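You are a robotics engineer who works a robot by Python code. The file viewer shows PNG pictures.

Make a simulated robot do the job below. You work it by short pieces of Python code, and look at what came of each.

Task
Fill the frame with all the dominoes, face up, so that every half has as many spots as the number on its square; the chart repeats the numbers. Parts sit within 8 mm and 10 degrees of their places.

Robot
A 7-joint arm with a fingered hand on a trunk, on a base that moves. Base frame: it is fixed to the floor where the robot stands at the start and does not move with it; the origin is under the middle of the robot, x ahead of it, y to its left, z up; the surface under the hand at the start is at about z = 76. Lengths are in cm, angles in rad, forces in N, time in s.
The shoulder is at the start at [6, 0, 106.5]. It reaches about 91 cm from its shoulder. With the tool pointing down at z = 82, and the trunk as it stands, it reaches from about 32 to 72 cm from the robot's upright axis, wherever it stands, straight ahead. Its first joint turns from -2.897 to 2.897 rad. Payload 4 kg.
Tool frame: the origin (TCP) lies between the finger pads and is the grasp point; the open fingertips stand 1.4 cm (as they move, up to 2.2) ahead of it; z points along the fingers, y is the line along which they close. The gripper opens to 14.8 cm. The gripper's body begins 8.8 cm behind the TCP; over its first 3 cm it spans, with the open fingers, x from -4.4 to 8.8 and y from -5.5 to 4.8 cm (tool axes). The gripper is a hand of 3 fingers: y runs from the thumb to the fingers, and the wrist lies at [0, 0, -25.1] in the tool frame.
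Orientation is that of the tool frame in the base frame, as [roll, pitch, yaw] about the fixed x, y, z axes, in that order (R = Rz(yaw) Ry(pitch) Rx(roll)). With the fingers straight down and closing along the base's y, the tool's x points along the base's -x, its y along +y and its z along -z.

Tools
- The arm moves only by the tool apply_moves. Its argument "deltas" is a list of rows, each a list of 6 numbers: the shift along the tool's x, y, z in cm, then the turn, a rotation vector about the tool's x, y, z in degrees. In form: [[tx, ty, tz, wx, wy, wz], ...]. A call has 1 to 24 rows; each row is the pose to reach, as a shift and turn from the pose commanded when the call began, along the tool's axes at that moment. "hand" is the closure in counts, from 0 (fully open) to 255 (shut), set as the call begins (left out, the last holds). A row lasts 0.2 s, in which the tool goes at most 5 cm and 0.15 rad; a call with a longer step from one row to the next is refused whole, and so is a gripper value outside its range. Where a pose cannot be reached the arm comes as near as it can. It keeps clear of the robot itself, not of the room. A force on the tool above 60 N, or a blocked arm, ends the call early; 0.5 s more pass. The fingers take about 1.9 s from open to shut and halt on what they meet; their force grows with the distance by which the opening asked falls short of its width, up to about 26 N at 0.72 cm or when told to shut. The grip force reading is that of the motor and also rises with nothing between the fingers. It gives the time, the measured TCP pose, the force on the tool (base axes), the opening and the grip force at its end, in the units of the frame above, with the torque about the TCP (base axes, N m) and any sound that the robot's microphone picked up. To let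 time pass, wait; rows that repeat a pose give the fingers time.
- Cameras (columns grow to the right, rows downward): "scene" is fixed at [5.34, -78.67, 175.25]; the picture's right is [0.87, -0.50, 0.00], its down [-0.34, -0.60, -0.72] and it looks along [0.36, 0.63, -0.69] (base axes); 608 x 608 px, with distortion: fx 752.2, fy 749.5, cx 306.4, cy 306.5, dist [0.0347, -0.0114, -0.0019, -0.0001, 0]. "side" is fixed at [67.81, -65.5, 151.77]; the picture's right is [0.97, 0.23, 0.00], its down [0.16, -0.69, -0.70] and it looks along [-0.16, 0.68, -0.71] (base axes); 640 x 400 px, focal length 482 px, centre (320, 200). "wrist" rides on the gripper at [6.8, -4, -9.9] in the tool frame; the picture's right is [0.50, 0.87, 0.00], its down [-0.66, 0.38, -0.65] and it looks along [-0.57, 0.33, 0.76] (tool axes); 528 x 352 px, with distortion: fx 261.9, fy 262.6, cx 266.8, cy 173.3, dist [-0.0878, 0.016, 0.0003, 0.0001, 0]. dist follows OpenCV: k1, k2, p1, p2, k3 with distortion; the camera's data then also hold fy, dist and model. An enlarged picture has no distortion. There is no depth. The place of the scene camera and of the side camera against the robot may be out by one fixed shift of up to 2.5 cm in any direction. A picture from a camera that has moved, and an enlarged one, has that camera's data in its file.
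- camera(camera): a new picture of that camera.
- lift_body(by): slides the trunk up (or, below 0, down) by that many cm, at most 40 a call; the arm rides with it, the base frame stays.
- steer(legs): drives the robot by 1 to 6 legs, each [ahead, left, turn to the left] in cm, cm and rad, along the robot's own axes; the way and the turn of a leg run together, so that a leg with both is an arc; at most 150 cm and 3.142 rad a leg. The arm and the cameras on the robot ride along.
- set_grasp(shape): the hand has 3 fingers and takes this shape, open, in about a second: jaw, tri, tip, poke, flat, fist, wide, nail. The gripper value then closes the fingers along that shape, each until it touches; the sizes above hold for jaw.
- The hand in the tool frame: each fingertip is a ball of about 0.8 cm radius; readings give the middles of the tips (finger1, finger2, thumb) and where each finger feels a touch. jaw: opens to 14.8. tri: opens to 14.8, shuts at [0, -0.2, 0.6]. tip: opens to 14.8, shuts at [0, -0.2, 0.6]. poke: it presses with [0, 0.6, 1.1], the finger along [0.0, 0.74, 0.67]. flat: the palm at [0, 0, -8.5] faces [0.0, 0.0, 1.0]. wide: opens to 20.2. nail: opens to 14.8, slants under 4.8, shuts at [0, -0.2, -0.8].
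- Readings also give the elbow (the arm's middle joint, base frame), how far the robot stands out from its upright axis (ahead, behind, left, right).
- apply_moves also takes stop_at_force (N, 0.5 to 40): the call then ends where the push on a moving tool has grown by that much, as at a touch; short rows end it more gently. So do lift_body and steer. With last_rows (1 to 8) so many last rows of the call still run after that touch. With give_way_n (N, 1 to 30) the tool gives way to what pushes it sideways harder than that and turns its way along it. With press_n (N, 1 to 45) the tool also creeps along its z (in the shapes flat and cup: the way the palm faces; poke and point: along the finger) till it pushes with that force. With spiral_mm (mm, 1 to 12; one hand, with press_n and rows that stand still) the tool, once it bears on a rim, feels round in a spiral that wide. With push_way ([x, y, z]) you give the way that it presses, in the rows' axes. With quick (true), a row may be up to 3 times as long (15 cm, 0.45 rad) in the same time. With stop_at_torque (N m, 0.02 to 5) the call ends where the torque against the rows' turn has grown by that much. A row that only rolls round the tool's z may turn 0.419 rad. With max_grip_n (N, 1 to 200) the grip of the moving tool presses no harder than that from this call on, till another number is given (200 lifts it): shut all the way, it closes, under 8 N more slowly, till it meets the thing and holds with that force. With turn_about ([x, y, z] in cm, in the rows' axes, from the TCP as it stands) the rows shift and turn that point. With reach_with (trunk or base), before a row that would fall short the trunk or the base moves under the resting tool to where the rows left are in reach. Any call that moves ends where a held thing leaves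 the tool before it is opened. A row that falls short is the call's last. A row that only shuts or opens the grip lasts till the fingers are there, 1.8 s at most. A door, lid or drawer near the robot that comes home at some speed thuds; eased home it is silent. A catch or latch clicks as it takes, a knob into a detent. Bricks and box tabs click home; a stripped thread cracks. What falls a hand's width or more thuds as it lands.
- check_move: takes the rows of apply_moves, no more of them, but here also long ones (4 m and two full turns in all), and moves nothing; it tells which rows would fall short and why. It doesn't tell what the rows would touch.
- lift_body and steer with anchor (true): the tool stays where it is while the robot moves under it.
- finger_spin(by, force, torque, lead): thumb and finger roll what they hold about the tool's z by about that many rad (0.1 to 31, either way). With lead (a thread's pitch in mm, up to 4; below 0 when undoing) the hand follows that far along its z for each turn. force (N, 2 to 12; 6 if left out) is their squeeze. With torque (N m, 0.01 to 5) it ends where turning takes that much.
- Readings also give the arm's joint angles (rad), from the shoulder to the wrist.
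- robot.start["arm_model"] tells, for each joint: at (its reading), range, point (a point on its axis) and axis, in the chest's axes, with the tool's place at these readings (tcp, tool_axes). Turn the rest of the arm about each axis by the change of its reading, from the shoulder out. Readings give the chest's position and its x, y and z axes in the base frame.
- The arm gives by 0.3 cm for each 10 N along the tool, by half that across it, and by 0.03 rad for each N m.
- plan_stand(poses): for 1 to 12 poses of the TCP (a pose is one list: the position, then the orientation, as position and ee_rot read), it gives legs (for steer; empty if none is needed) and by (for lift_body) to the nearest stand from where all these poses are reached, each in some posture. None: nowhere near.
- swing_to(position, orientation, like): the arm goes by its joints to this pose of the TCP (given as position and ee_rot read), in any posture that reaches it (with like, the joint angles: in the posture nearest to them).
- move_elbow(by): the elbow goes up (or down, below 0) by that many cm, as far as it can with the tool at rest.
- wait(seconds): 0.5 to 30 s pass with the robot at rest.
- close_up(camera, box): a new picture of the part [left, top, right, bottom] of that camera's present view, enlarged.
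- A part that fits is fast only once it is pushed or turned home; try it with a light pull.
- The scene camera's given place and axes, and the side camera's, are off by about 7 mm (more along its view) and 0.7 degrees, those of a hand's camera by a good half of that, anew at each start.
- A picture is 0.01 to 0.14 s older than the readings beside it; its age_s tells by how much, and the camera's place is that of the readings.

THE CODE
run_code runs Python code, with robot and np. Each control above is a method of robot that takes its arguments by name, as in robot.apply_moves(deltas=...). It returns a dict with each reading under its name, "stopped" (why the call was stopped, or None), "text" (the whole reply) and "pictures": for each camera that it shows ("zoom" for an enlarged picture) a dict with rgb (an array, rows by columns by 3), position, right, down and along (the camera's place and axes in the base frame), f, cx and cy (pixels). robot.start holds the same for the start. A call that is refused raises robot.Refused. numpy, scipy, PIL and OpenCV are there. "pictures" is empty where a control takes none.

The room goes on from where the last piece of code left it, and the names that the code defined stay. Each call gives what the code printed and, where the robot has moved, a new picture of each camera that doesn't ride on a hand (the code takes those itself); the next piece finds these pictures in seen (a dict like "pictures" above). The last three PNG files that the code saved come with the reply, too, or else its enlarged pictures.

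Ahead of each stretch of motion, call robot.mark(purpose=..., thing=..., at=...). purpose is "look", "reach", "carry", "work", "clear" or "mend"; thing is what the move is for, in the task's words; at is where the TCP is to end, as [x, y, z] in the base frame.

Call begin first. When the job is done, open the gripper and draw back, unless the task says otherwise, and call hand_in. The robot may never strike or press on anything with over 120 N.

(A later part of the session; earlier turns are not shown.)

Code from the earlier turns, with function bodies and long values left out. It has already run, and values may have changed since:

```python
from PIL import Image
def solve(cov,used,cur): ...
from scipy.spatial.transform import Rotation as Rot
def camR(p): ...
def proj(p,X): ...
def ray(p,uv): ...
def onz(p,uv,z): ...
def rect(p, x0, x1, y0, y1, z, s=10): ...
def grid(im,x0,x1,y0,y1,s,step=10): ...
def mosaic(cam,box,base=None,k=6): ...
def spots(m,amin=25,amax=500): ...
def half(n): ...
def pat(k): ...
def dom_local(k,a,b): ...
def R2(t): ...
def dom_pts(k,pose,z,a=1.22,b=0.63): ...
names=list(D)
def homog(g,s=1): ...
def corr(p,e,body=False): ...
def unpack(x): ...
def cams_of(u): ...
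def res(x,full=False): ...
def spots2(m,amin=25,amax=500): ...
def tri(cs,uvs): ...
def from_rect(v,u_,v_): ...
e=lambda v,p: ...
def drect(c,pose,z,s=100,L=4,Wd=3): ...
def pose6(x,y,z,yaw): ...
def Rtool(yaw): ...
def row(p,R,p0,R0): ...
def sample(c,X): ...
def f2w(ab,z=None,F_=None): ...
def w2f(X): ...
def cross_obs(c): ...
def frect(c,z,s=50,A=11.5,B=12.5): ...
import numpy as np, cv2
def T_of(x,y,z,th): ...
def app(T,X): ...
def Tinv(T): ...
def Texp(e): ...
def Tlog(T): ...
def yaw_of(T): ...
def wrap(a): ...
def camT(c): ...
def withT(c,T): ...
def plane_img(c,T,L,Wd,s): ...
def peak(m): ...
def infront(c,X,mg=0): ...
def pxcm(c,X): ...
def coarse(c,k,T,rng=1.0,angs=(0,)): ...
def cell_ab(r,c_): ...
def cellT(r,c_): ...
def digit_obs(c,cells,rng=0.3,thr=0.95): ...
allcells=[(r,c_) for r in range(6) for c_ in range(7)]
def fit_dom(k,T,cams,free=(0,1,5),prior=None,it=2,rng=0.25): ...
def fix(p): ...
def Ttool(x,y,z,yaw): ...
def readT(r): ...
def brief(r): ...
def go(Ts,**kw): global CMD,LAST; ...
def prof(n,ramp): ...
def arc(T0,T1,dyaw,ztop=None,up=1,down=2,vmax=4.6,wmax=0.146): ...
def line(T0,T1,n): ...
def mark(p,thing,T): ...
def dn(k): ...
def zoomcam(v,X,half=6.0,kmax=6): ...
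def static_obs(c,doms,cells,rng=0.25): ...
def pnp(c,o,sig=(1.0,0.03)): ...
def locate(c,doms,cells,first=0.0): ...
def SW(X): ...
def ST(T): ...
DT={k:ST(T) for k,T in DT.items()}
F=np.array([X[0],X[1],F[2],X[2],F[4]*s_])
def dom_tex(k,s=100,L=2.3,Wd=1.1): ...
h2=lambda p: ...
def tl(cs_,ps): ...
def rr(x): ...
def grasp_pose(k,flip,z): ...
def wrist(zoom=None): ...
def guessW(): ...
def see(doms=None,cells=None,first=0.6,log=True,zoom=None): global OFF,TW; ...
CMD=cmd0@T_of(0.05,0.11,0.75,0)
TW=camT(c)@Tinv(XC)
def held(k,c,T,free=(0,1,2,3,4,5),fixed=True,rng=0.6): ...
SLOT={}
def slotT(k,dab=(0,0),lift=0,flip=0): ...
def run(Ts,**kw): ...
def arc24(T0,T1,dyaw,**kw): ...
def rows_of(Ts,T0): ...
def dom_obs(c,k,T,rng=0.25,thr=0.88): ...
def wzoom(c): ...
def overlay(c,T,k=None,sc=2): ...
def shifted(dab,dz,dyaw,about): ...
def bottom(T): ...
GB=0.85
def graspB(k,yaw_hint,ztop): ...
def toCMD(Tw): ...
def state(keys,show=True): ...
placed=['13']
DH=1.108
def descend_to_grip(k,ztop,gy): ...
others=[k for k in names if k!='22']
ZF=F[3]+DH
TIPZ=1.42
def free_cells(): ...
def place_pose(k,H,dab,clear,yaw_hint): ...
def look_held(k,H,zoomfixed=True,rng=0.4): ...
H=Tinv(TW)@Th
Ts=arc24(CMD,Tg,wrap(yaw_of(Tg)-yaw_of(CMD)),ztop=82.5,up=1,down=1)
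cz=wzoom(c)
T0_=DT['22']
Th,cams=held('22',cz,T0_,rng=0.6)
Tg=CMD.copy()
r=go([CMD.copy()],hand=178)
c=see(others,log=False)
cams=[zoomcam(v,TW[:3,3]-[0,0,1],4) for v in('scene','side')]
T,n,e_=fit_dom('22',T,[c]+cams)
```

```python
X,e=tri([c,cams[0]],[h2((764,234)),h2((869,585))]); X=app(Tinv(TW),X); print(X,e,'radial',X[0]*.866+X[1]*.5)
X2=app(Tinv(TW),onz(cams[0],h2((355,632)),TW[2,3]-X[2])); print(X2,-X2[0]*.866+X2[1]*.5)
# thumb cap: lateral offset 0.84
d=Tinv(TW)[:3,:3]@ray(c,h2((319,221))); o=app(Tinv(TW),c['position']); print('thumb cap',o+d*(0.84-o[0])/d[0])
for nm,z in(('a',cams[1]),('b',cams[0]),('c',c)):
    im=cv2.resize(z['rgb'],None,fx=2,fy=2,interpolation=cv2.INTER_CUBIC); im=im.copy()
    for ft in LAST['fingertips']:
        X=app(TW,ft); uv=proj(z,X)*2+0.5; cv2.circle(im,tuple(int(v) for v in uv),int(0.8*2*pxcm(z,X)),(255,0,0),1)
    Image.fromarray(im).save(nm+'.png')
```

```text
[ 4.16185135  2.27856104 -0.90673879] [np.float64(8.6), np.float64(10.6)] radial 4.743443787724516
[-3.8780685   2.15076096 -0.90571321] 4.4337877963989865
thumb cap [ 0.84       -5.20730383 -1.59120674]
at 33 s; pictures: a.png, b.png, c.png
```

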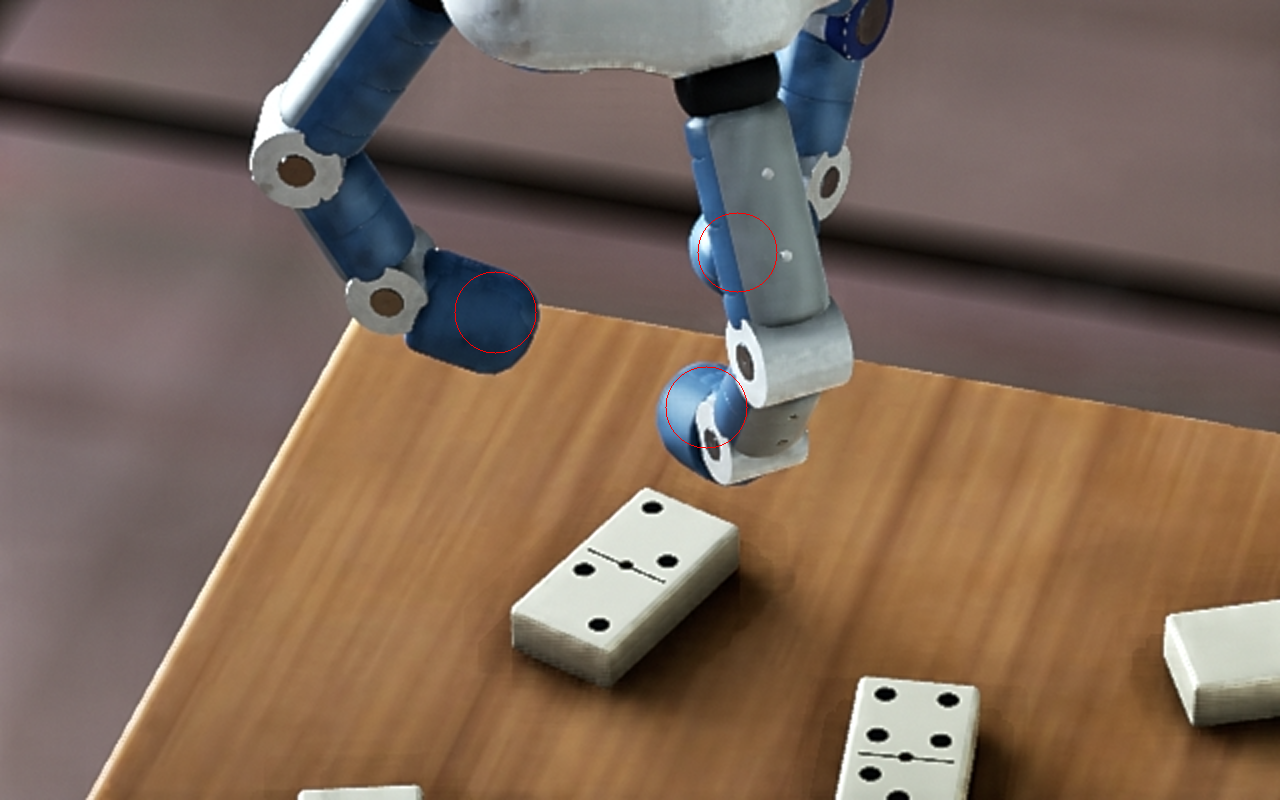

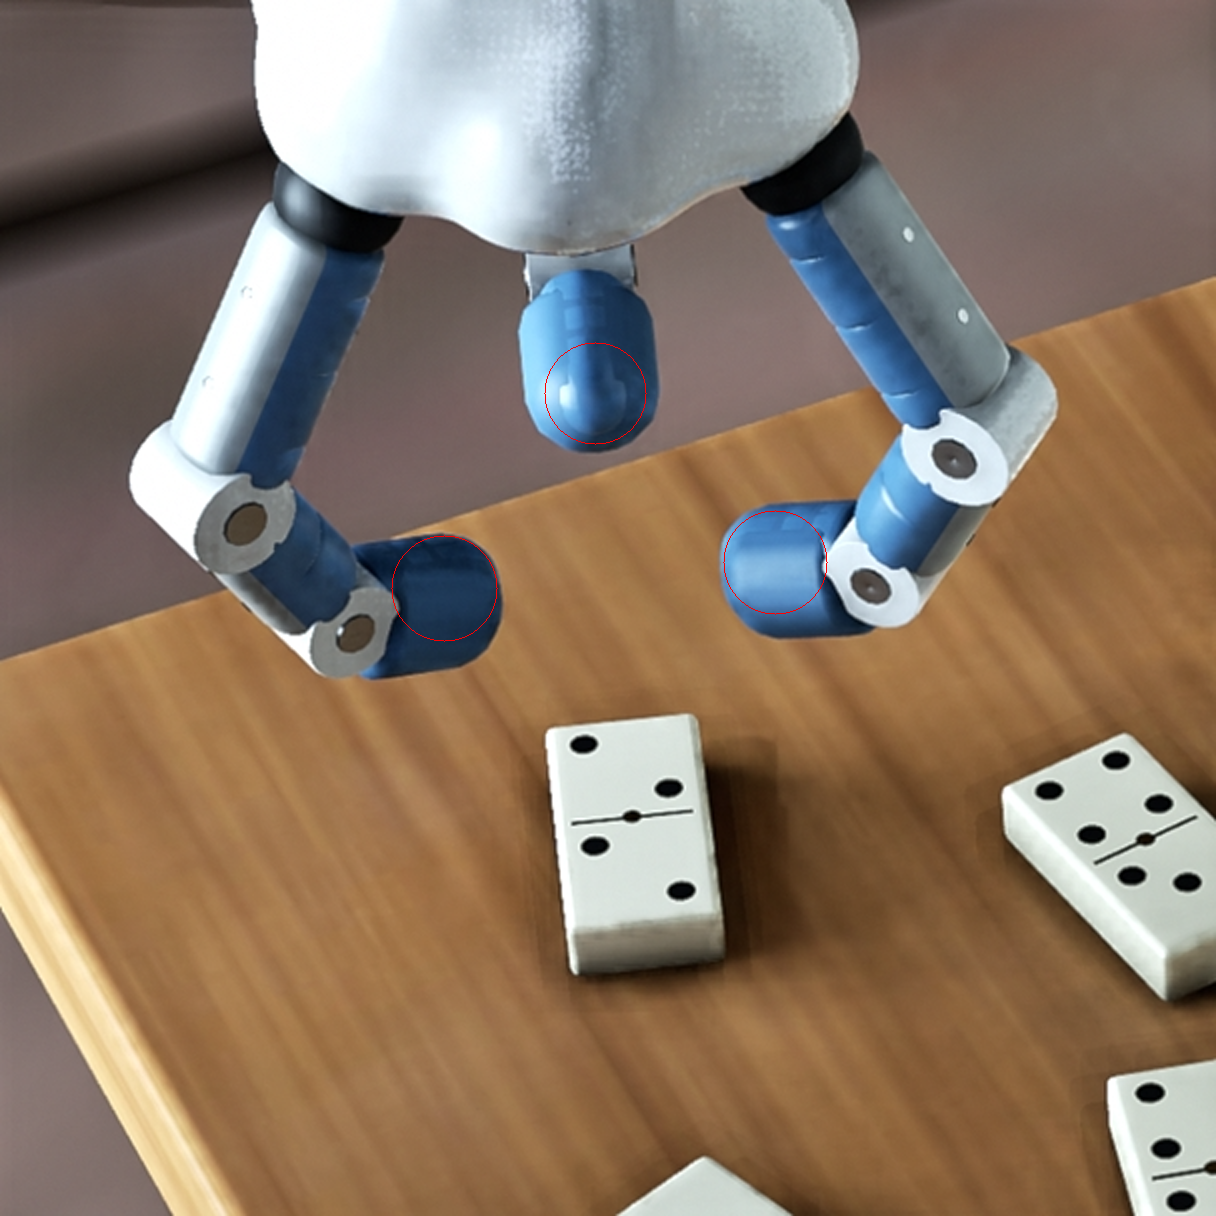

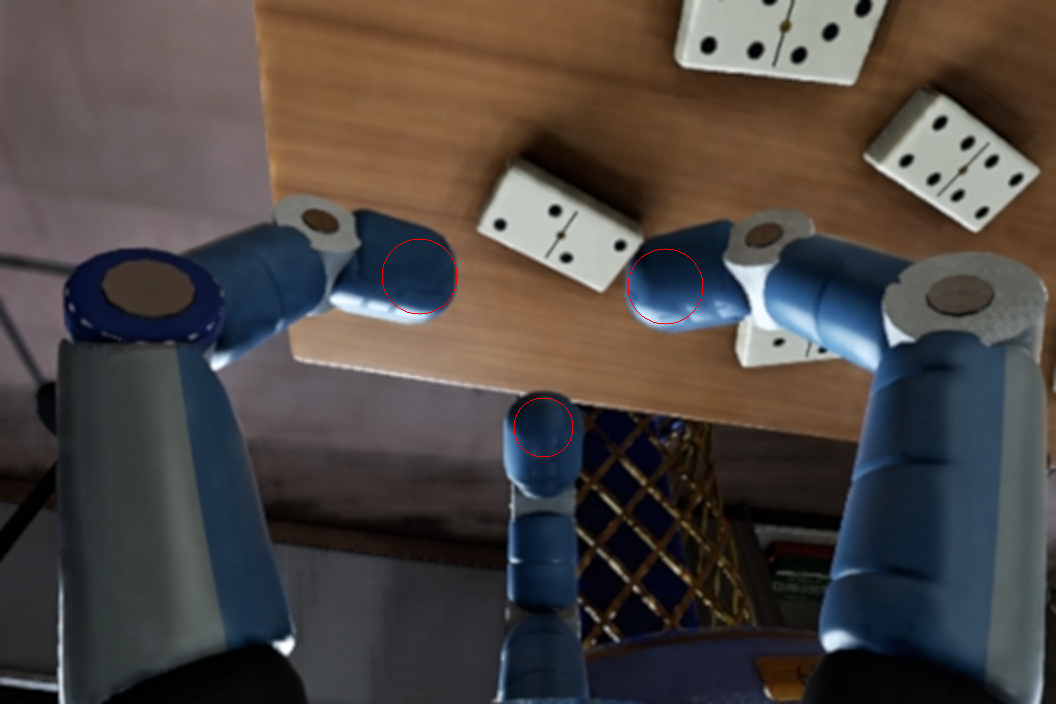

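```python
d=Tinv(TW)[:3,:3]@ray(c,h2((764,234))); o=app(Tinv(TW),c['position']); nl=np.array([0.5,-0.866,0]); X=o+d*(0.84-o@nl)/(d@nl)
print('finger cap radial',X@[0.866,0.5,0],'z',X[2],'slant',np.degrees(np.arctan2(X@[0.866,0.5,0]-2.88,-0.9-X[2])))
GB=0.5
Tg=descend_to_grip('22',-0.42,GB)
mark('reach',dn('22'),Tg)
r=go(line(CMD,Tg,4),stop_at_force=4); c=see(); print('domino in tool',app(Tinv(TW),DT['22'][:3,3]),r['fingertips'],r.get('touch'))
```

```text
finger cap radial 4.900007545773642 z -1.7286868915018587 slant 67.69462411173467
see n 17 res 0.34 sd [0.002 0.003 0.006] TW [43.461 22.207 76.961] off [-0.25  -0.014  0.277] rot [-0.02  0.12 -0.14]
domino in tool [ 0.00289981  0.54459393 -0.35005984] [[2.56, 1.49, -0.77], [-2.59, 1.52, -0.79], [-0.02, -2.99, -0.79]] None
at 35 s; pictures: scene, side
```

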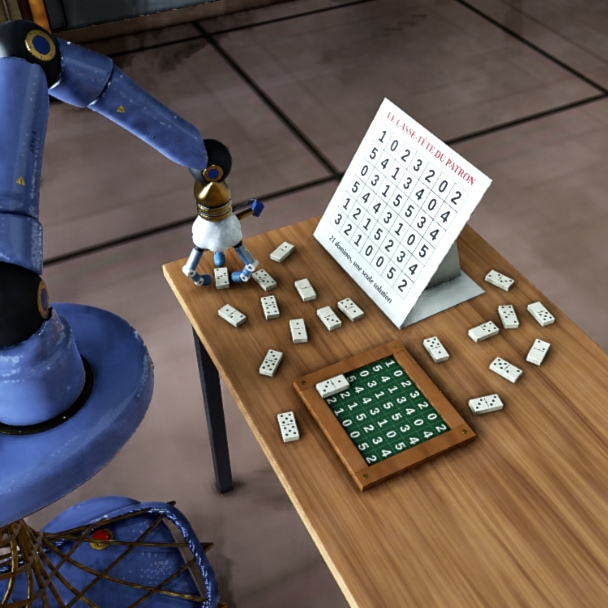

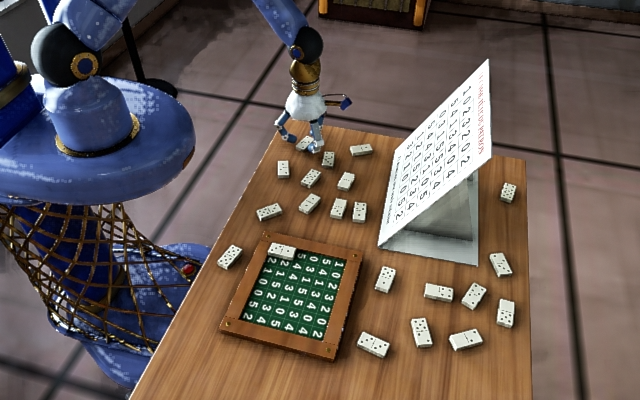

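```python
r=go([CMD.copy()]*3,hand=255,max_grip_n=3); print(brief(r),r['fingertips'],r.get('touch'))
c=see(others,log=False); cz=wzoom(c); Th,cams=held('22',cz,DT['22'],rng=0.4)
Image.fromarray(overlay(cz,Th)).save('a.png'); Image.fromarray(overlay(cams[1],Th)).save('b.png')
```

```text
{'stopped': None, 'time_s': 37.0, 'position': [43.64, 22.08, 76.85], 'ee_rot': [-3.139, 0.003, -0.361], 'contact_force': [0.6, 0.7, -0.2], 'grip_width': 2.65, 'grasp_force': 3.1} [[1.8, 0.89, -0.83], [-1.94, 0.99, -0.85], [0.02, -2.21, -0.87]] [[1.1, 1.08, 0.0], [-1.34, 1.15, 0.04], [0.4, -1.74, -0.23]]
see n 10 res 0.27 sd [0.02  0.028 0.045] TW [43.466 22.198 76.986] off [-0.245 -0.023  0.302] rot [ 0.07  0.18 -0.2 ]
held 22 [3, 5, 3] 1.2 W [43.101 21.555 77.365] yaw 69.75 tilt [-1.13  0.93] | in tool [-0.116  0.729 -0.38 ] -90.44
at 37 s; pictures: scene, side, a.png, b.png
```

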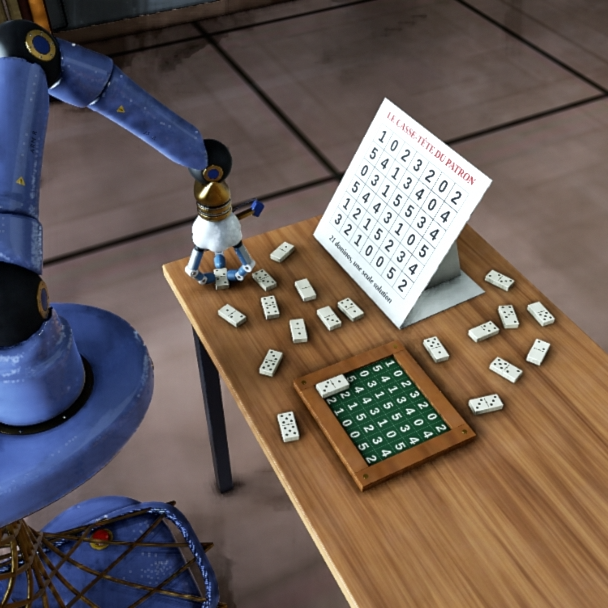

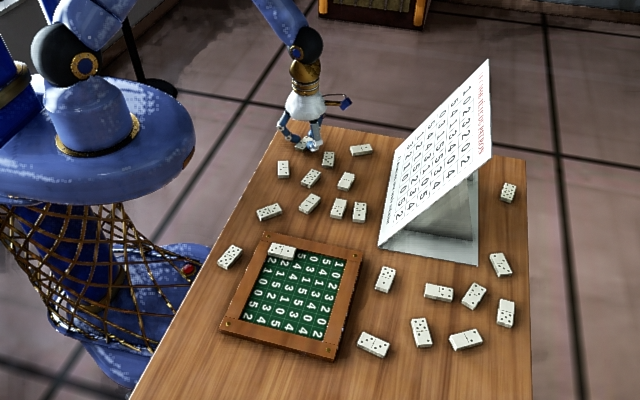

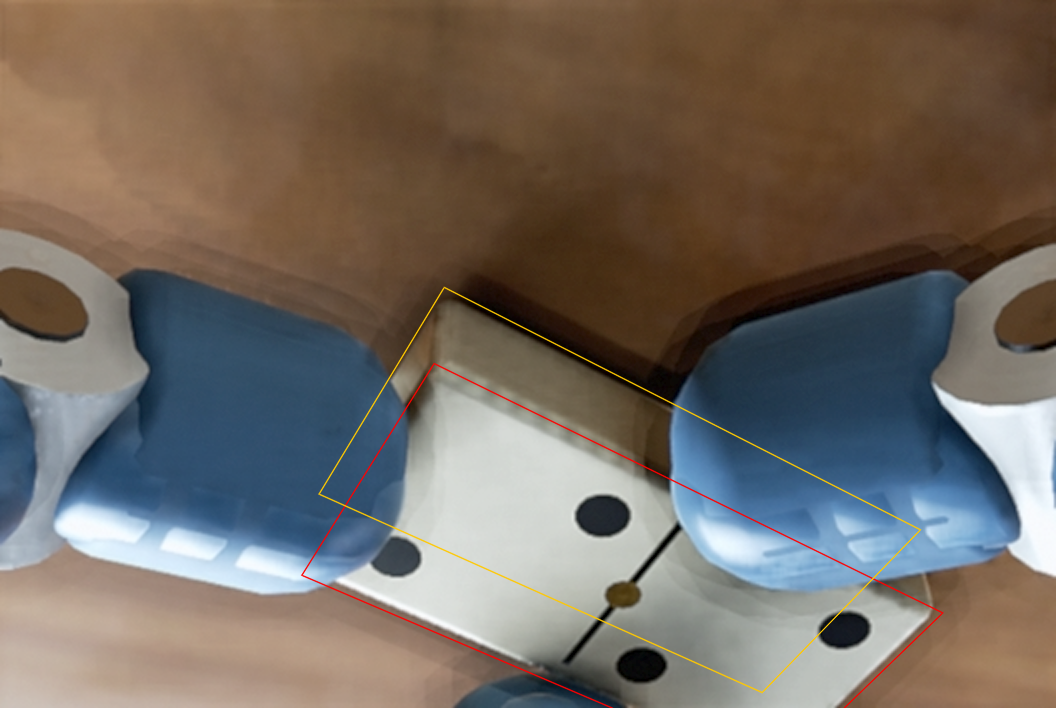

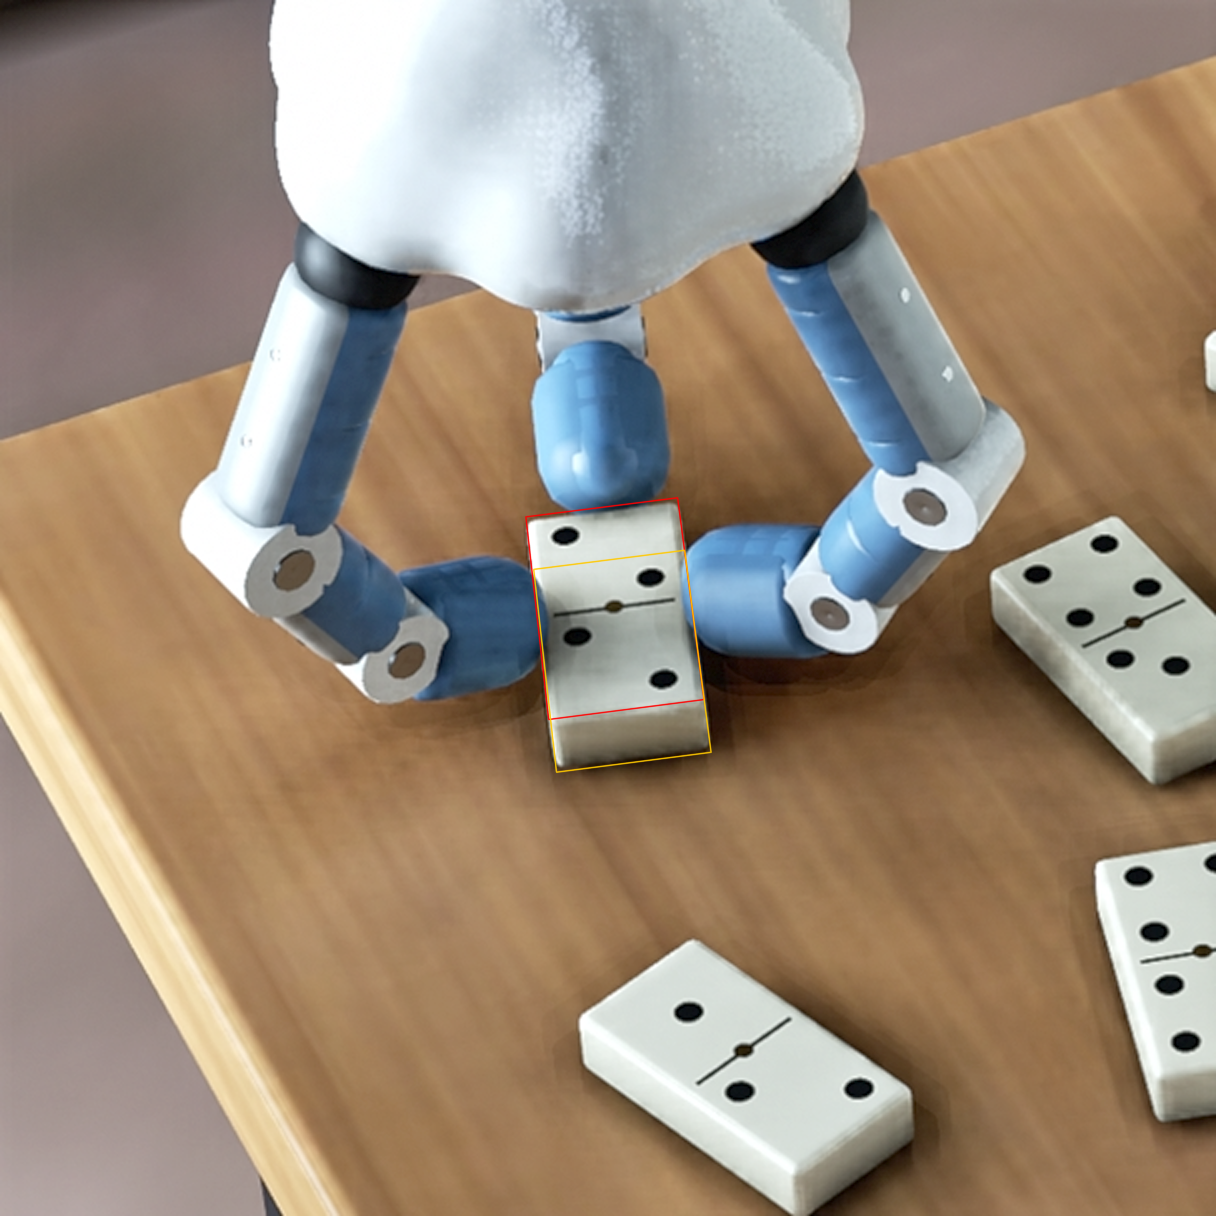

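```python
TIPZ=0.08
def wzoom(c): return withT(wrist([178,88,358,208]),camT(c))
H=Tinv(TW)@Th
OFF=np.array([-0.24,0.02,0.22])
Tg=toCMD(place_pose('22',H,(0.2,-0.62),0.3,np.radians(88)))
Ts=arc24(CMD,Tg,wrap(yaw_of(Tg)-yaw_of(CMD)),ztop=81.2,up=2,down=1); print(len(Ts),[round(T[2,3],1) for T in Ts])
mark('carry',dn('22'),Tg)
r=run(Ts); print(brief(r),r['fingertips'],r.get('touch'),r['joint angles'])
Th,c,cams=look_held('22',H)
Image.fromarray(overlay(cams[0],Th)).save('a.png'); Image.fromarray(overlay(cams[2],Th)).save('b.png')
```

```text
17 [np.float64(77.7), np.float64(78.9), np.float64(80.1), np.float64(80.9), np.float64(81.2), np.float64(81.2), np.float64(81.2), np.float64(81.2), np.float64(81.2), np.float64(81.2), np.float64(81.2), np.float64(81.2), np.float64(81.2), np.float64(80.8), np.float64(79.9), np.float64(79.0), np.float64(78.7)]
{'stopped': None, 'time_s': 40.8, 'position': [46.84, -14.56, 78.84], 'ee_rot': [-3.141, 0.0, 1.516], 'contact_force': [0.8, 0.0, 0.0], 'grip_width': 2.66, 'grasp_force': 2.7} [[1.8, 0.89, -0.83], [-1.94, 0.99, -0.85], [0.02, -2.21, -0.87]] [[1.08, 1.03, -0.04], [-1.25, 1.18, -0.1], None] [-0.009, 0.738, -0.44, 1.936, 0.55, 0.588, -0.742]
see n 44 res 0.41 sd [0.002 0.002 0.003] TW [ 46.651 -14.573  78.936] off [-0.259 -0.049  0.261] rot [ 0.09 -0.02 -0.29]
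held 22 [5, 3, 1] 1.42 W [ 47.394 -14.699  79.26 ] yaw 179.55 tilt [-2.02 -0.24] | in tool [-0.085  0.749 -0.323] -92.71
  slot d [ 0.243 -0.657] ang 1.97 bottom z [0.656 0.666 0.836 0.825] tips clear 0.341
at 41 s; pictures: scene, side, a.png, b.png
```

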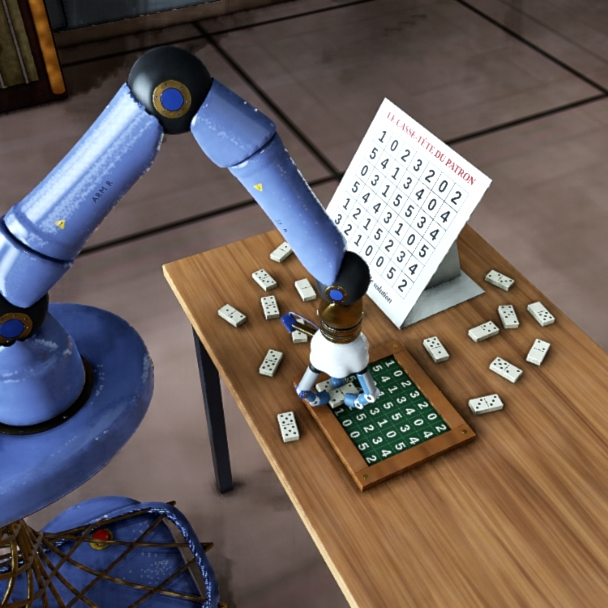

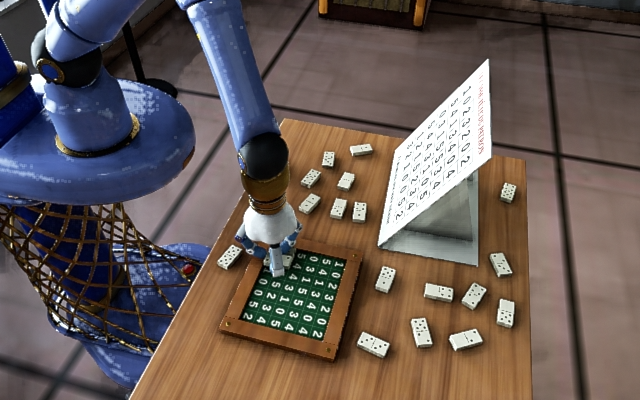

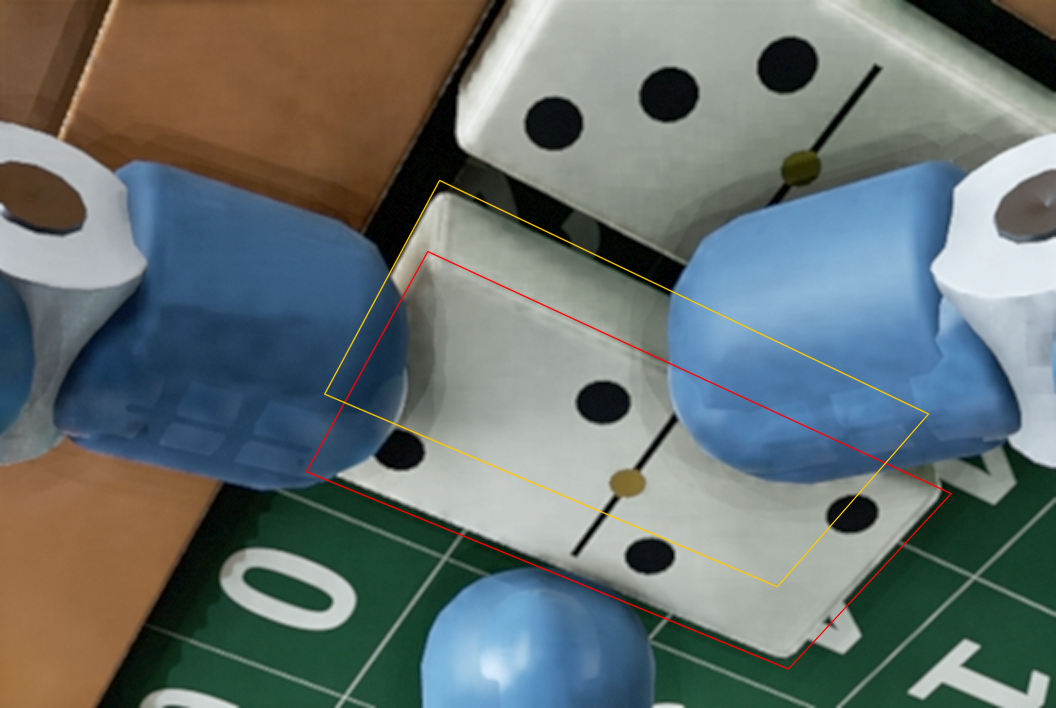

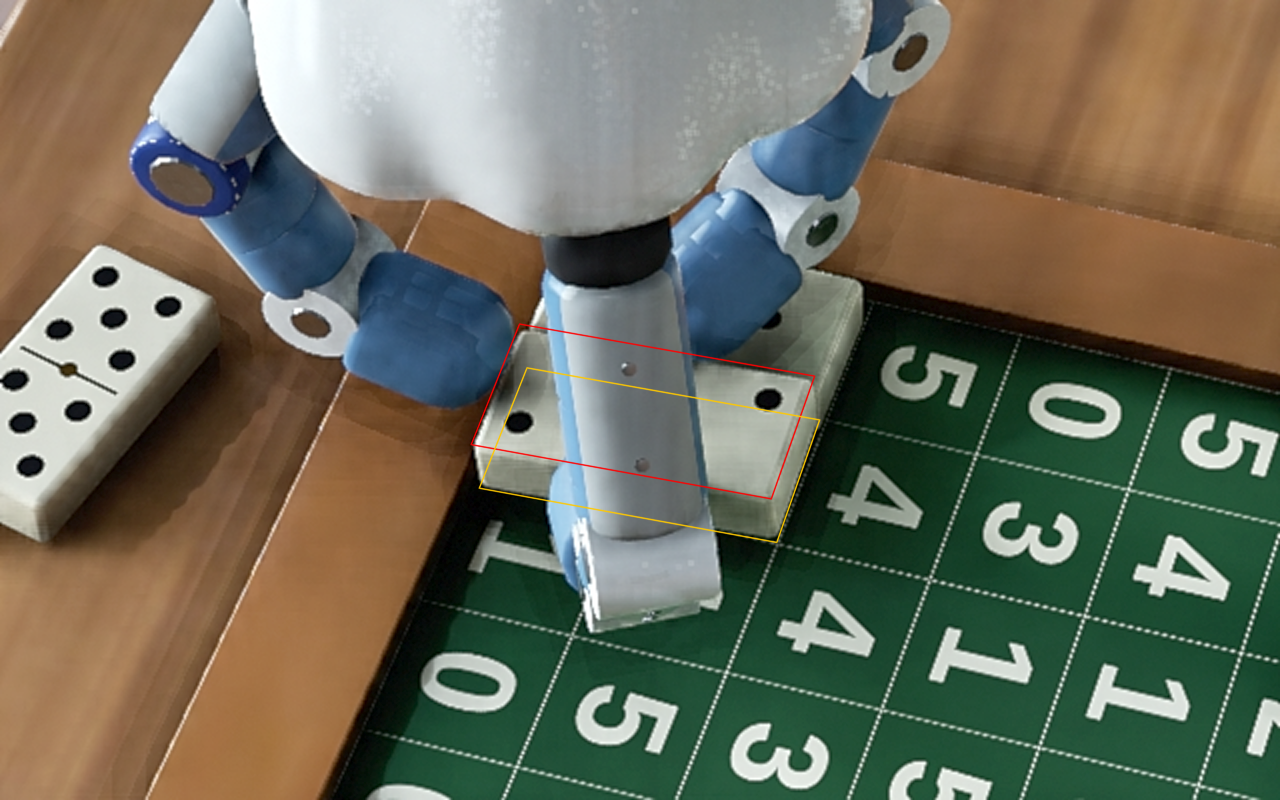

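```python
def slot_err(k,Th):
    d=w2f(app(Th,[0,0,-DH]))-SLOT[k]['ab']; return d,wrap(2*(yaw_of(Th)-F[2]-SLOT[k]['ang']))/2
def correction(k,Th,dab,clear):
    d,a=slot_err(k,Th)
    return shifted(np.array(dab)-d,ZF+TIPZ+clear-TW[2,3],-a,app(Th,[0,0,-DH]))
H=Tinv(TW)@Th
Tg=correction('22',Th,(0.0,0.06),0.14)
mark('carry',dn('22'),Tg)
r=go(line(CMD,Tg,3)); print(brief(r),r['fingertips'],r.get('touch'))
DT['13']=slotT('13',(0.08,-0.05))
def look_held(k,H,zoomfixed=True,rng=0.4,skip=()):
    c=see([q for q in names if q!=k and q not in skip],free_cells()); cz=wzoom(c)
    Th,cams=held(k,cz,TW@H,fixed=zoomfixed,rng=rng)
    d,a=slot_err(k,Th)
    print('  slot d',d.round(3),'ang %.2f'%np.degrees(a),'bottom z',bottom(Th)[:,2],'tips clear %.3f'%(TW[2,3]-TIPZ-ZF))
    return Th,c,cams
Th,c,cams=look_held('22',H,skip=['13'])
T,n,e_=fit_dom('13',DT['13'],[c]+cams,it=3); DT['13']=T; print(n,e_,bottom(T)); print(bottom(Th))
Image.fromarray(overlay(cams[0],Th)).save('a.png'); Image.fromarray(overlay(cams[1],Th)).save('b.png')
```

```text
{'stopped': None, 'time_s': 41.7, 'position': [46.54, -13.77, 78.63], 'ee_rot': [3.139, -0.001, 1.48], 'contact_force': [0.1, -0.3, 0.1], 'grip_width': 2.66, 'grasp_force': 4.1} [[1.8, 0.89, -0.83], [-1.94, 0.99, -0.85], [0.02, -2.21, -0.87]] [[1.16, 0.95, -0.04], [-1.32, 1.21, -0.11], None]
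see n 34 res 0.3 sd [0.004 0.003 0.003] TW [ 46.407 -13.784  78.679] off [-0.294 -0.014  0.205] rot [ 0.05 -0.02 -0.21]
held 22 [5, 3, 1] 1.41 W [ 47.153 -13.945  78.986] yaw 177.71 tilt [-2.45 -0.05] | in tool [-0.094  0.757 -0.307] -92.76
  slot d [-0.021  0.083] ang 0.13 bottom z [0.367 0.373 0.578 0.572] tips clear 0.084
[2, 2, 1] 0.8871492016244877 [[-7.29   6.242  0.   ]
 [-7.293  8.642  0.   ]
 [-2.493  8.649  0.   ]
 [-2.49   6.249  0.   ]]
[[-7.378  3.84   0.367]
 [-7.384  6.24   0.373]
 [-2.588  6.25   0.578]
 [-2.583  3.85   0.572]]
at 42 s; pictures: scene, side, a.png, b.png
```

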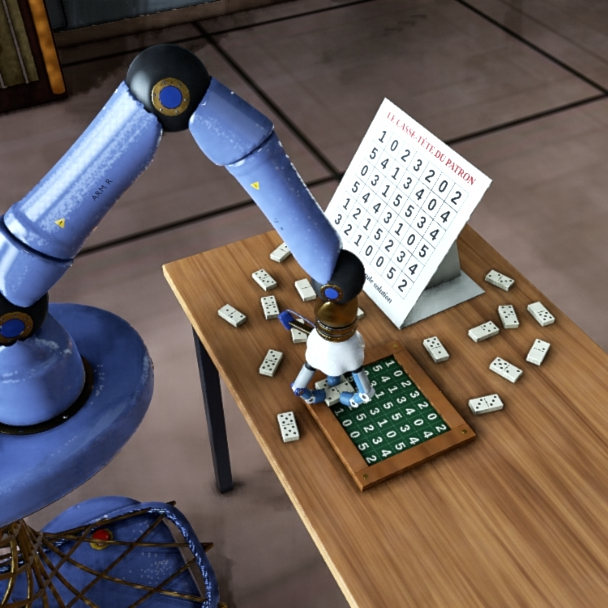

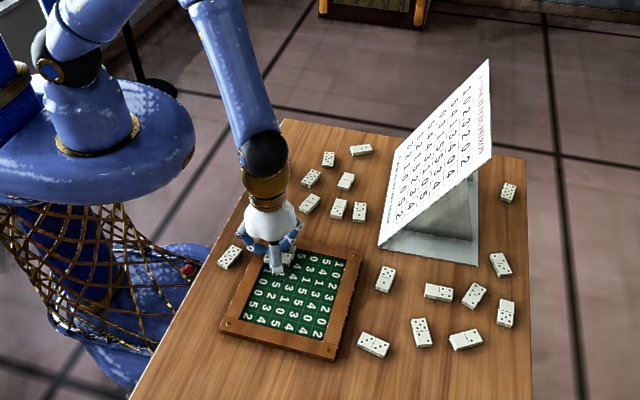

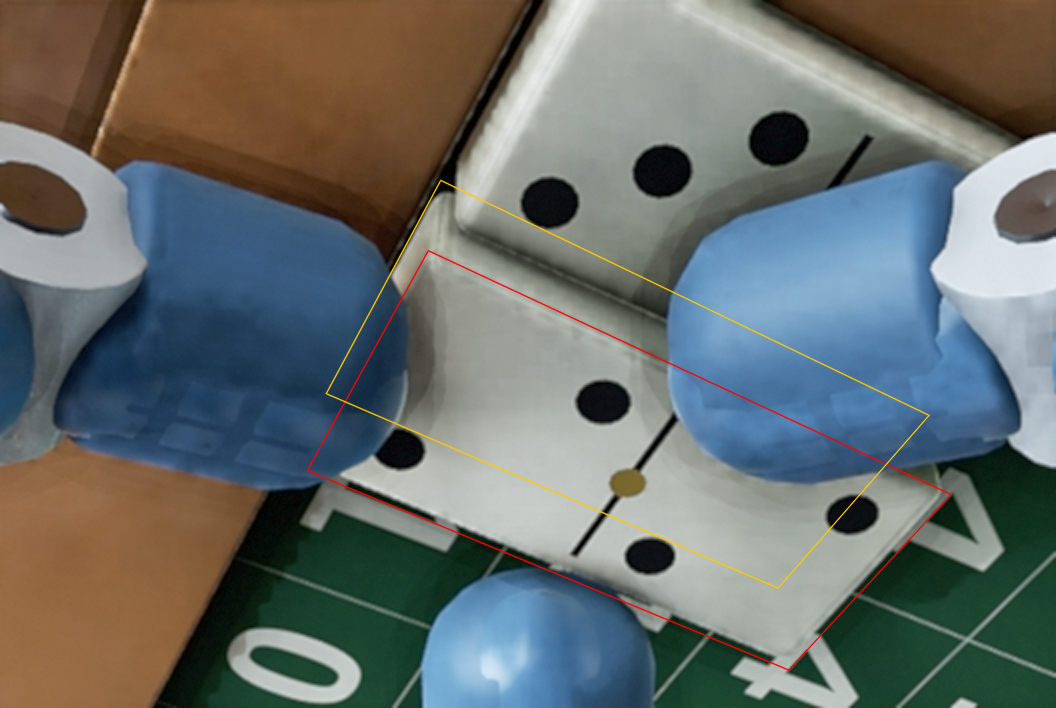

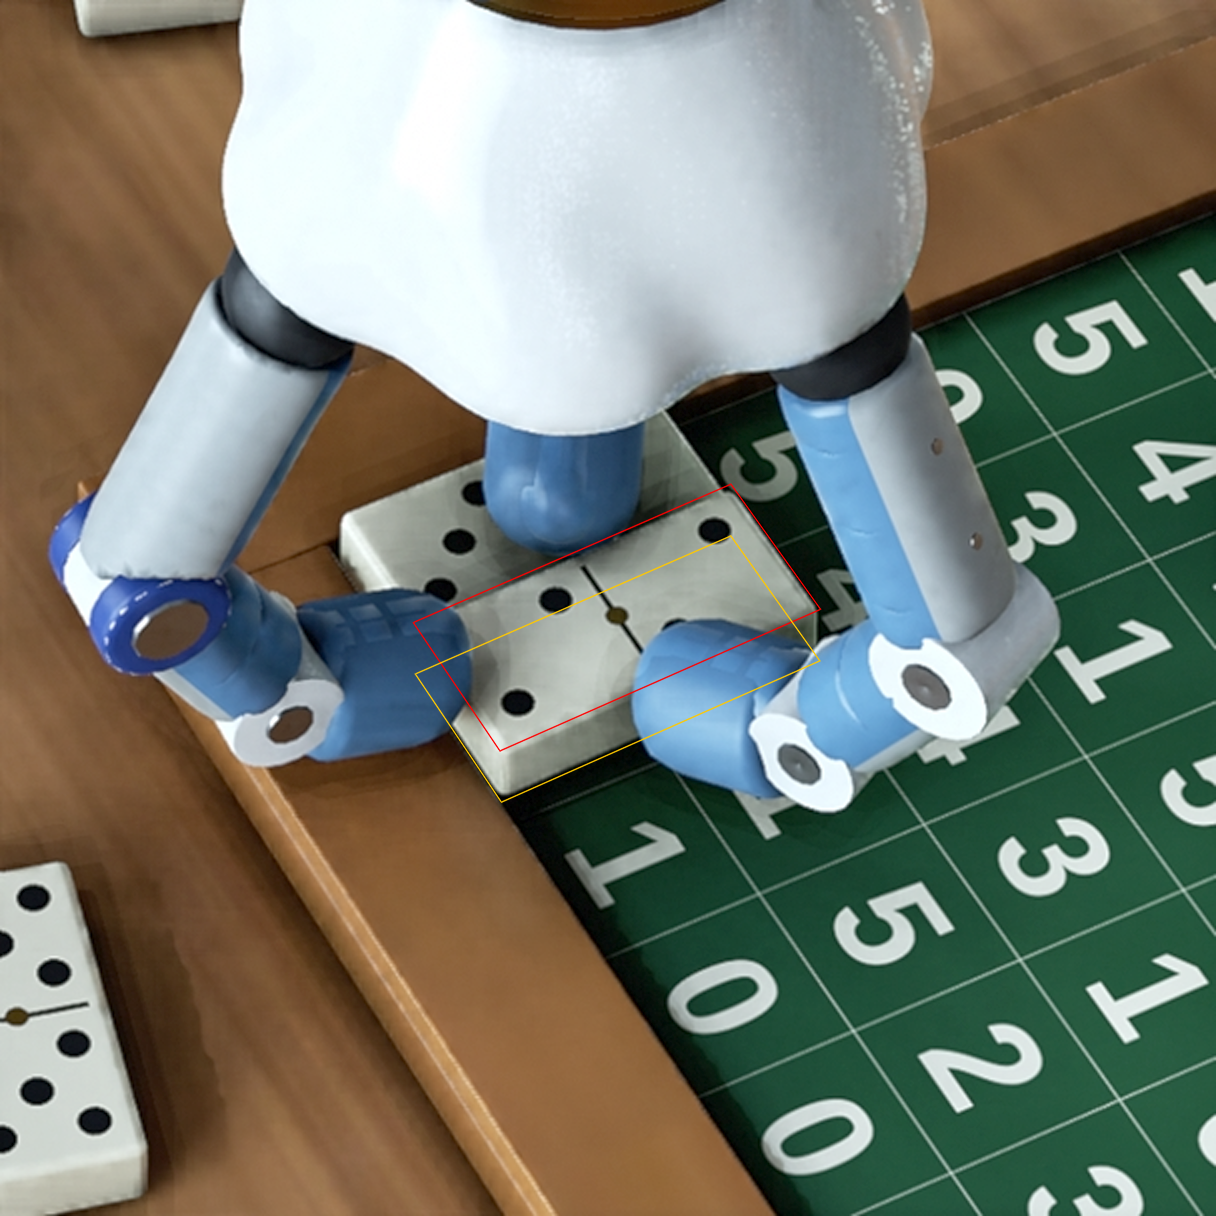

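```python
src=r'''
def rect_poly(T,hx,hy,cx=0,cy=0):
    return app(T,np.array([[cx+hx,cy+hy,0],[cx+hx,cy-hy,0],[cx-hx,cy-hy,0],[cx-hx,cy+hy,0]]))[:,:2]
def poly_dist(P,Q):
    def sep(P,Q):
        best=-1e9
        for i in range(len(P)):
            e=P[(i+1)%len(P)]-P[i]; n=np.array([e[1],-e[0]])/np.linalg.norm(e)
            if (P.mean(0)-P[i])@n>0: n=-n
            best=max(best,((Q-P[i])@n).min())
        return best
    return max(sep(P,Q),sep(Q,P))
def finger_room(k,Tt,r0=2.97):
    out=[]
    FT=T_of(F[0],F[1],0,F[2]); frame=rect_poly(FT,4*F[4],4.5*F[4])
    for az in(30,150,-90):
        Ta=Tt@T_of(0,0,0,np.radians(az))
        low=rect_poly(Ta,1.1,0.85,r0+0.3); high=rect_poly(Ta,1.85,0.95,r0+1.05)
        for q in names:
            if q!=k and q not in placed: out.append((poly_dist(low,rect_poly(DT[q],2.4,1.2)),q))
        out.append((poly_dist(high,frame),'frame'))
    return min(out)
def options(k,yaw_now,sh=(6,0)):
    res=[]
    for f in(0,1):
        yp=yaw_of(DT[k])+np.pi/2+np.pi*f
        Tt=Ttool(*DT[k][:3,3],yp)@T_of(0,-GB,0,0)
        az=np.arctan2(Tt[1,3]-sh[1],Tt[0,3]-sh[0]); X=f2w(SLOT[k]['ab']); az2=np.arctan2(X[1]-sh[1],X[0]-sh[0])
        un=lambda y,a: a+np.pi/2+wrap(y-a-np.pi/2)
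        ypu=un(yp,az)
        for g in((0,1) if k[0]==k[1] else (0,)):
            yq=un(yp+F[2]+SLOT[k]['ang']+np.pi*g-yaw_of(DT[k]),az2)
            m=np.pi-max(abs(ypu-az-np.pi/2),abs(yq-az2-np.pi/2))
            res.append(dict(pick=round(np.degrees(ypu),1),place=round(np.degrees(yq),1),turn=round(np.degrees(abs(ypu-yaw_now)+abs(yq-ypu))),margin=round(np.degrees(m)),room=(round(finger_room(k,Tt)[0],2),finger_room(k,Tt)[1])))
    return res
'''
exec(src); open('lib5.py','w').write(src)
mark('clear',dn('22'),CMD)
t0=LAST['time_s']; r=go([CMD.copy()],hand=178); print(brief(r),r['time_s']-t0)
placed.append('22'); DT['22']=T_of(*app(Th,[0,0,-DH])[:2],ZF,yaw_of(Th))
c=see([q for q in names if q!='22'],free_cells(),log=False); T,n,e_=fit_dom('22',DT['22'],[wzoom(c)],(0,1,2,3,4,5),it=3); print(n,e_,bottom(T))
for k in ['11','00','34','14','35','55','25','05','23','01','15','04','12','33','24','03','44','02']:
    print(k,DT[k][:2,3].round(1))
    for o in options(k,np.radians(88),(6,0) if k in['11','00','34','14','35','55'] else (24,-8)): print('    ',{a:(float(b) if a!='room' else (float(b[0]),b[1])) for a,b in o.items()})
```

```text
{'stopped': None, 'time_s': 42.6, 'position': [46.54, -13.78, 78.63], 'ee_rot': [3.139, -0.001, 1.48], 'contact_force': [0.6, 0.3, -0.5], 'grip_width': 4.68, 'grasp_force': 0.0} 0.8999999999999986
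see n 38 res 0.37 sd [0.002 0.002 0.003] TW [ 46.407 -13.798  78.681] off [-0.294 -0.028  0.208] rot [ 0.07 -0.04 -0.2 ]
[7] 0.4469275820641869 [[-7.444e+00  3.851e+00  2.000e-03]
 [-7.435e+00  6.251e+00  6.000e-03]
 [-2.635e+00  6.232e+00  5.000e-03]
 [-2.644e+00  3.832e+00  1.000e-03]]
11 [49.1  2.6]
     {'pick': 159.4, 'place': -92.4, 'turn': 323.0, 'margin': 19.0, 'room': (0.75, '03')}
     {'pick': 159.4, 'place': 87.6, 'turn': 143.0, 'margin': 113.0, 'room': (0.75, '03')}
     {'pick': -20.6, 'place': 87.6, 'turn': 217.0, 'margin': 65.0, 'room': (1.35, '03')}
     {'pick': -20.6, 'place': -92.4, 'turn': 180.0, 'margin': 19.0, 'room': (1.35, '03')}
00 [55.3 11.1]
     {'pick': 171.9, 'place': -2.4, 'turn': 258.0, 'margin': 110.0, 'room': (1.12, '03')}
     {'pick': 171.9, 'place': 177.6, 'turn': 90.0, 'margin': 65.0, 'room': (1.12, '03')}
     {'pick': -8.1, 'place': 177.6, 'turn': 282.0, 'margin': 65.0, 'room': (2.01, '44')}
     {'pick': -8.1, 'place': -2.4, 'turn': 102.0, 'margin': 69.0, 'room': (2.01, '44')}
34 [50.  17.3]
     {'pick': 185.5, 'place': -92.4, 'turn': 375.0, 'margin': 15.0, 'room': (0.26, '44')}
     {'pick': 5.5, 'place': 87.6, 'turn': 165.0, 'margin': 73.0, 'room': (1.47, '00')}
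14 [59.9  2.6]
     {'pick': 184.0, 'place': -92.4, 'turn': 373.0, 'margin': 18.0, 'room': (-1.03, '03')}
     {'pick': 4.0, 'place': 87.6, 'turn': 167.0, 'margin': 91.0, 'room': (-0.82, '03')}
35 [41.5 -1.7]
     {'pick': -48.7, 'place': -92.4, 'turn': 180.0, 'margin': 21.0, 'room': (0.43, 'frame')}
     {'pick': 131.3, 'place': 87.6, 'turn': 87.0, 'margin': 135.0, 'room': (3.02, 'frame')}
55 [ 37.7 -14.7]
     {'pick': 163.8, 'place': -2.4, 'turn': 242.0, 'margin': 81.0, 'room': (-1.3, 'frame')}
     {'pick': 163.8, 'place': 177.6, 'turn': 90.0, 'margin': 69.0, 'room': (-1.3, 'frame')}
     {'pick': -16.2, 'place': 177.6, 'turn': 298.0, 'margin': 69.0, 'room': (-0.53, 'frame')}
     {'pick': -16.2, 'place': -2.4, 'turn': 118.0, 'margin': 98.0, 'room': (-0.53, 'frame')}
25 [ 74.7 -22.2]
     {'pick': 198.4, 'place': 177.6, 'turn': 131.0, 'margin': 54.0, 'room': (2.03, '02')}
     {'pick': 18.4, 'place': -2.4, 'turn': 90.0, 'margin': 124.0, 'room': (0.4, '02')}
05 [ 88.7 -15. ]
     {'pick': -7.2, 'place': -92.4, 'turn': 180.0, 'margin': 5.0, 'room': (1.02, '24')}
     {'pick': 172.8, 'place': 87.6, 'turn': 170.0, 'margin': 91.0, 'room': (0.42, '24')}
23 [88.2 -4.5]
     {'pick': 20.1, 'place': -2.4, 'turn': 90.0, 'margin': 107.0, 'room': (3.04, '24')}
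     {'pick': 200.1, 'place': 177.6, 'turn': 135.0, 'margin': 61.0, 'room': (3.24, '05')}
01 [56.8 22.7]
     {'pick': 115.2, 'place': 177.6, 'turn': 90.0, 'margin': 63.0, 'room': (1.63, '34')}
     {'pick': 295.2, 'place': -2.4, 'turn': 505.0, 'margin': 18.0, 'room': (4.89, '34')}
15 [ 67.4 -12.8]
     {'pick': 170.9, 'place': -92.4, 'turn': 346.0, 'margin': 4.0, 'room': (-0.14, 'frame')}
     {'pick': -9.1, 'place': 87.6, 'turn': 194.0, 'margin': 87.0, 'room': (-0.51, 'frame')}
04 [ 77.1 -13.5]
     {'pick': 88.7, 'place': -92.4, 'turn': 182.0, 'margin': 9.0, 'room': (2.71, '24')}
     {'pick': -91.3, 'place': 87.6, 'turn': 358.0, 'margin': 5.0, 'room': (-0.75, '24')}
12 [40.7 11.7]
     {'pick': 17.5, 'place': 87.6, 'turn': 141.0, 'margin': 57.0, 'room': (1.69, '44')}
     {'pick': 197.5, 'place': -92.4, 'turn': 399.0, 'margin': 13.0, 'room': (2.85, '44')}
33 [ 67.2 -26.3]
     {'pick': 76.0, 'place': -92.4, 'turn': 180.0, 'margin': 17.0, 'room': (-0.88, 'frame')}
     {'pick': 76.0, 'place': 87.6, 'turn': 24.0, 'margin': 163.0, 'room': (-0.88, 'frame')}
     {'pick': -104.0, 'place': 87.6, 'turn': 384.0, 'margin': 9.0, 'room': (1.43, 'frame')}
     {'pick': -104.0, 'place': -92.4, 'turn': 204.0, 'margin': 9.0, 'room': (1.43, 'frame')}
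24 [ 83.3 -12.7]
     {'pick': 154.4, 'place': -92.4, 'turn': 313.0, 'margin': 21.0, 'room': (0.22, '05')}
     {'pick': -25.6, 'place': 87.6, 'turn': 227.0, 'margin': 69.0, 'room': (-0.41, '04')}
03 [55.4  2.7]
     {'pick': -2.4, 'place': -92.4, 'turn': 180.0, 'margin': 26.0, 'room': (-0.83, '14')}
     {'pick': 177.6, 'place': 87.6, 'turn': 180.0, 'margin': 110.0, 'room': (-1.04, '14')}
44 [47.6 10.3]
     {'pick': 163.9, 'place': -92.4, 'turn': 332.0, 'margin': 29.0, 'room': (1.74, '11')}
     {'pick': 163.9, 'place': 87.6, 'turn': 152.0, 'margin': 143.0, 'room': (1.74, '11')}
     {'pick': -16.1, 'place': 87.6, 'turn': 208.0, 'margin': 36.0, 'room': (-0.12, '34')}
     {'pick': -16.1, 'place': -92.4, 'turn': 180.0, 'margin': 29.0, 'room': (-0.12, '34')}
02 [ 82.1 -21.8]
     {'pick': 119.2, 'place': -2.4, 'turn': 153.0, 'margin': 115.0, 'room': (0.96, '25')}
     {'pick': -60.8, 'place': 177.6, 'turn': 387.0, 'margin': 42.0, 'room': (1.86, '05')}
at 43 s; pictures: scene, side, 209_zoom.png
```

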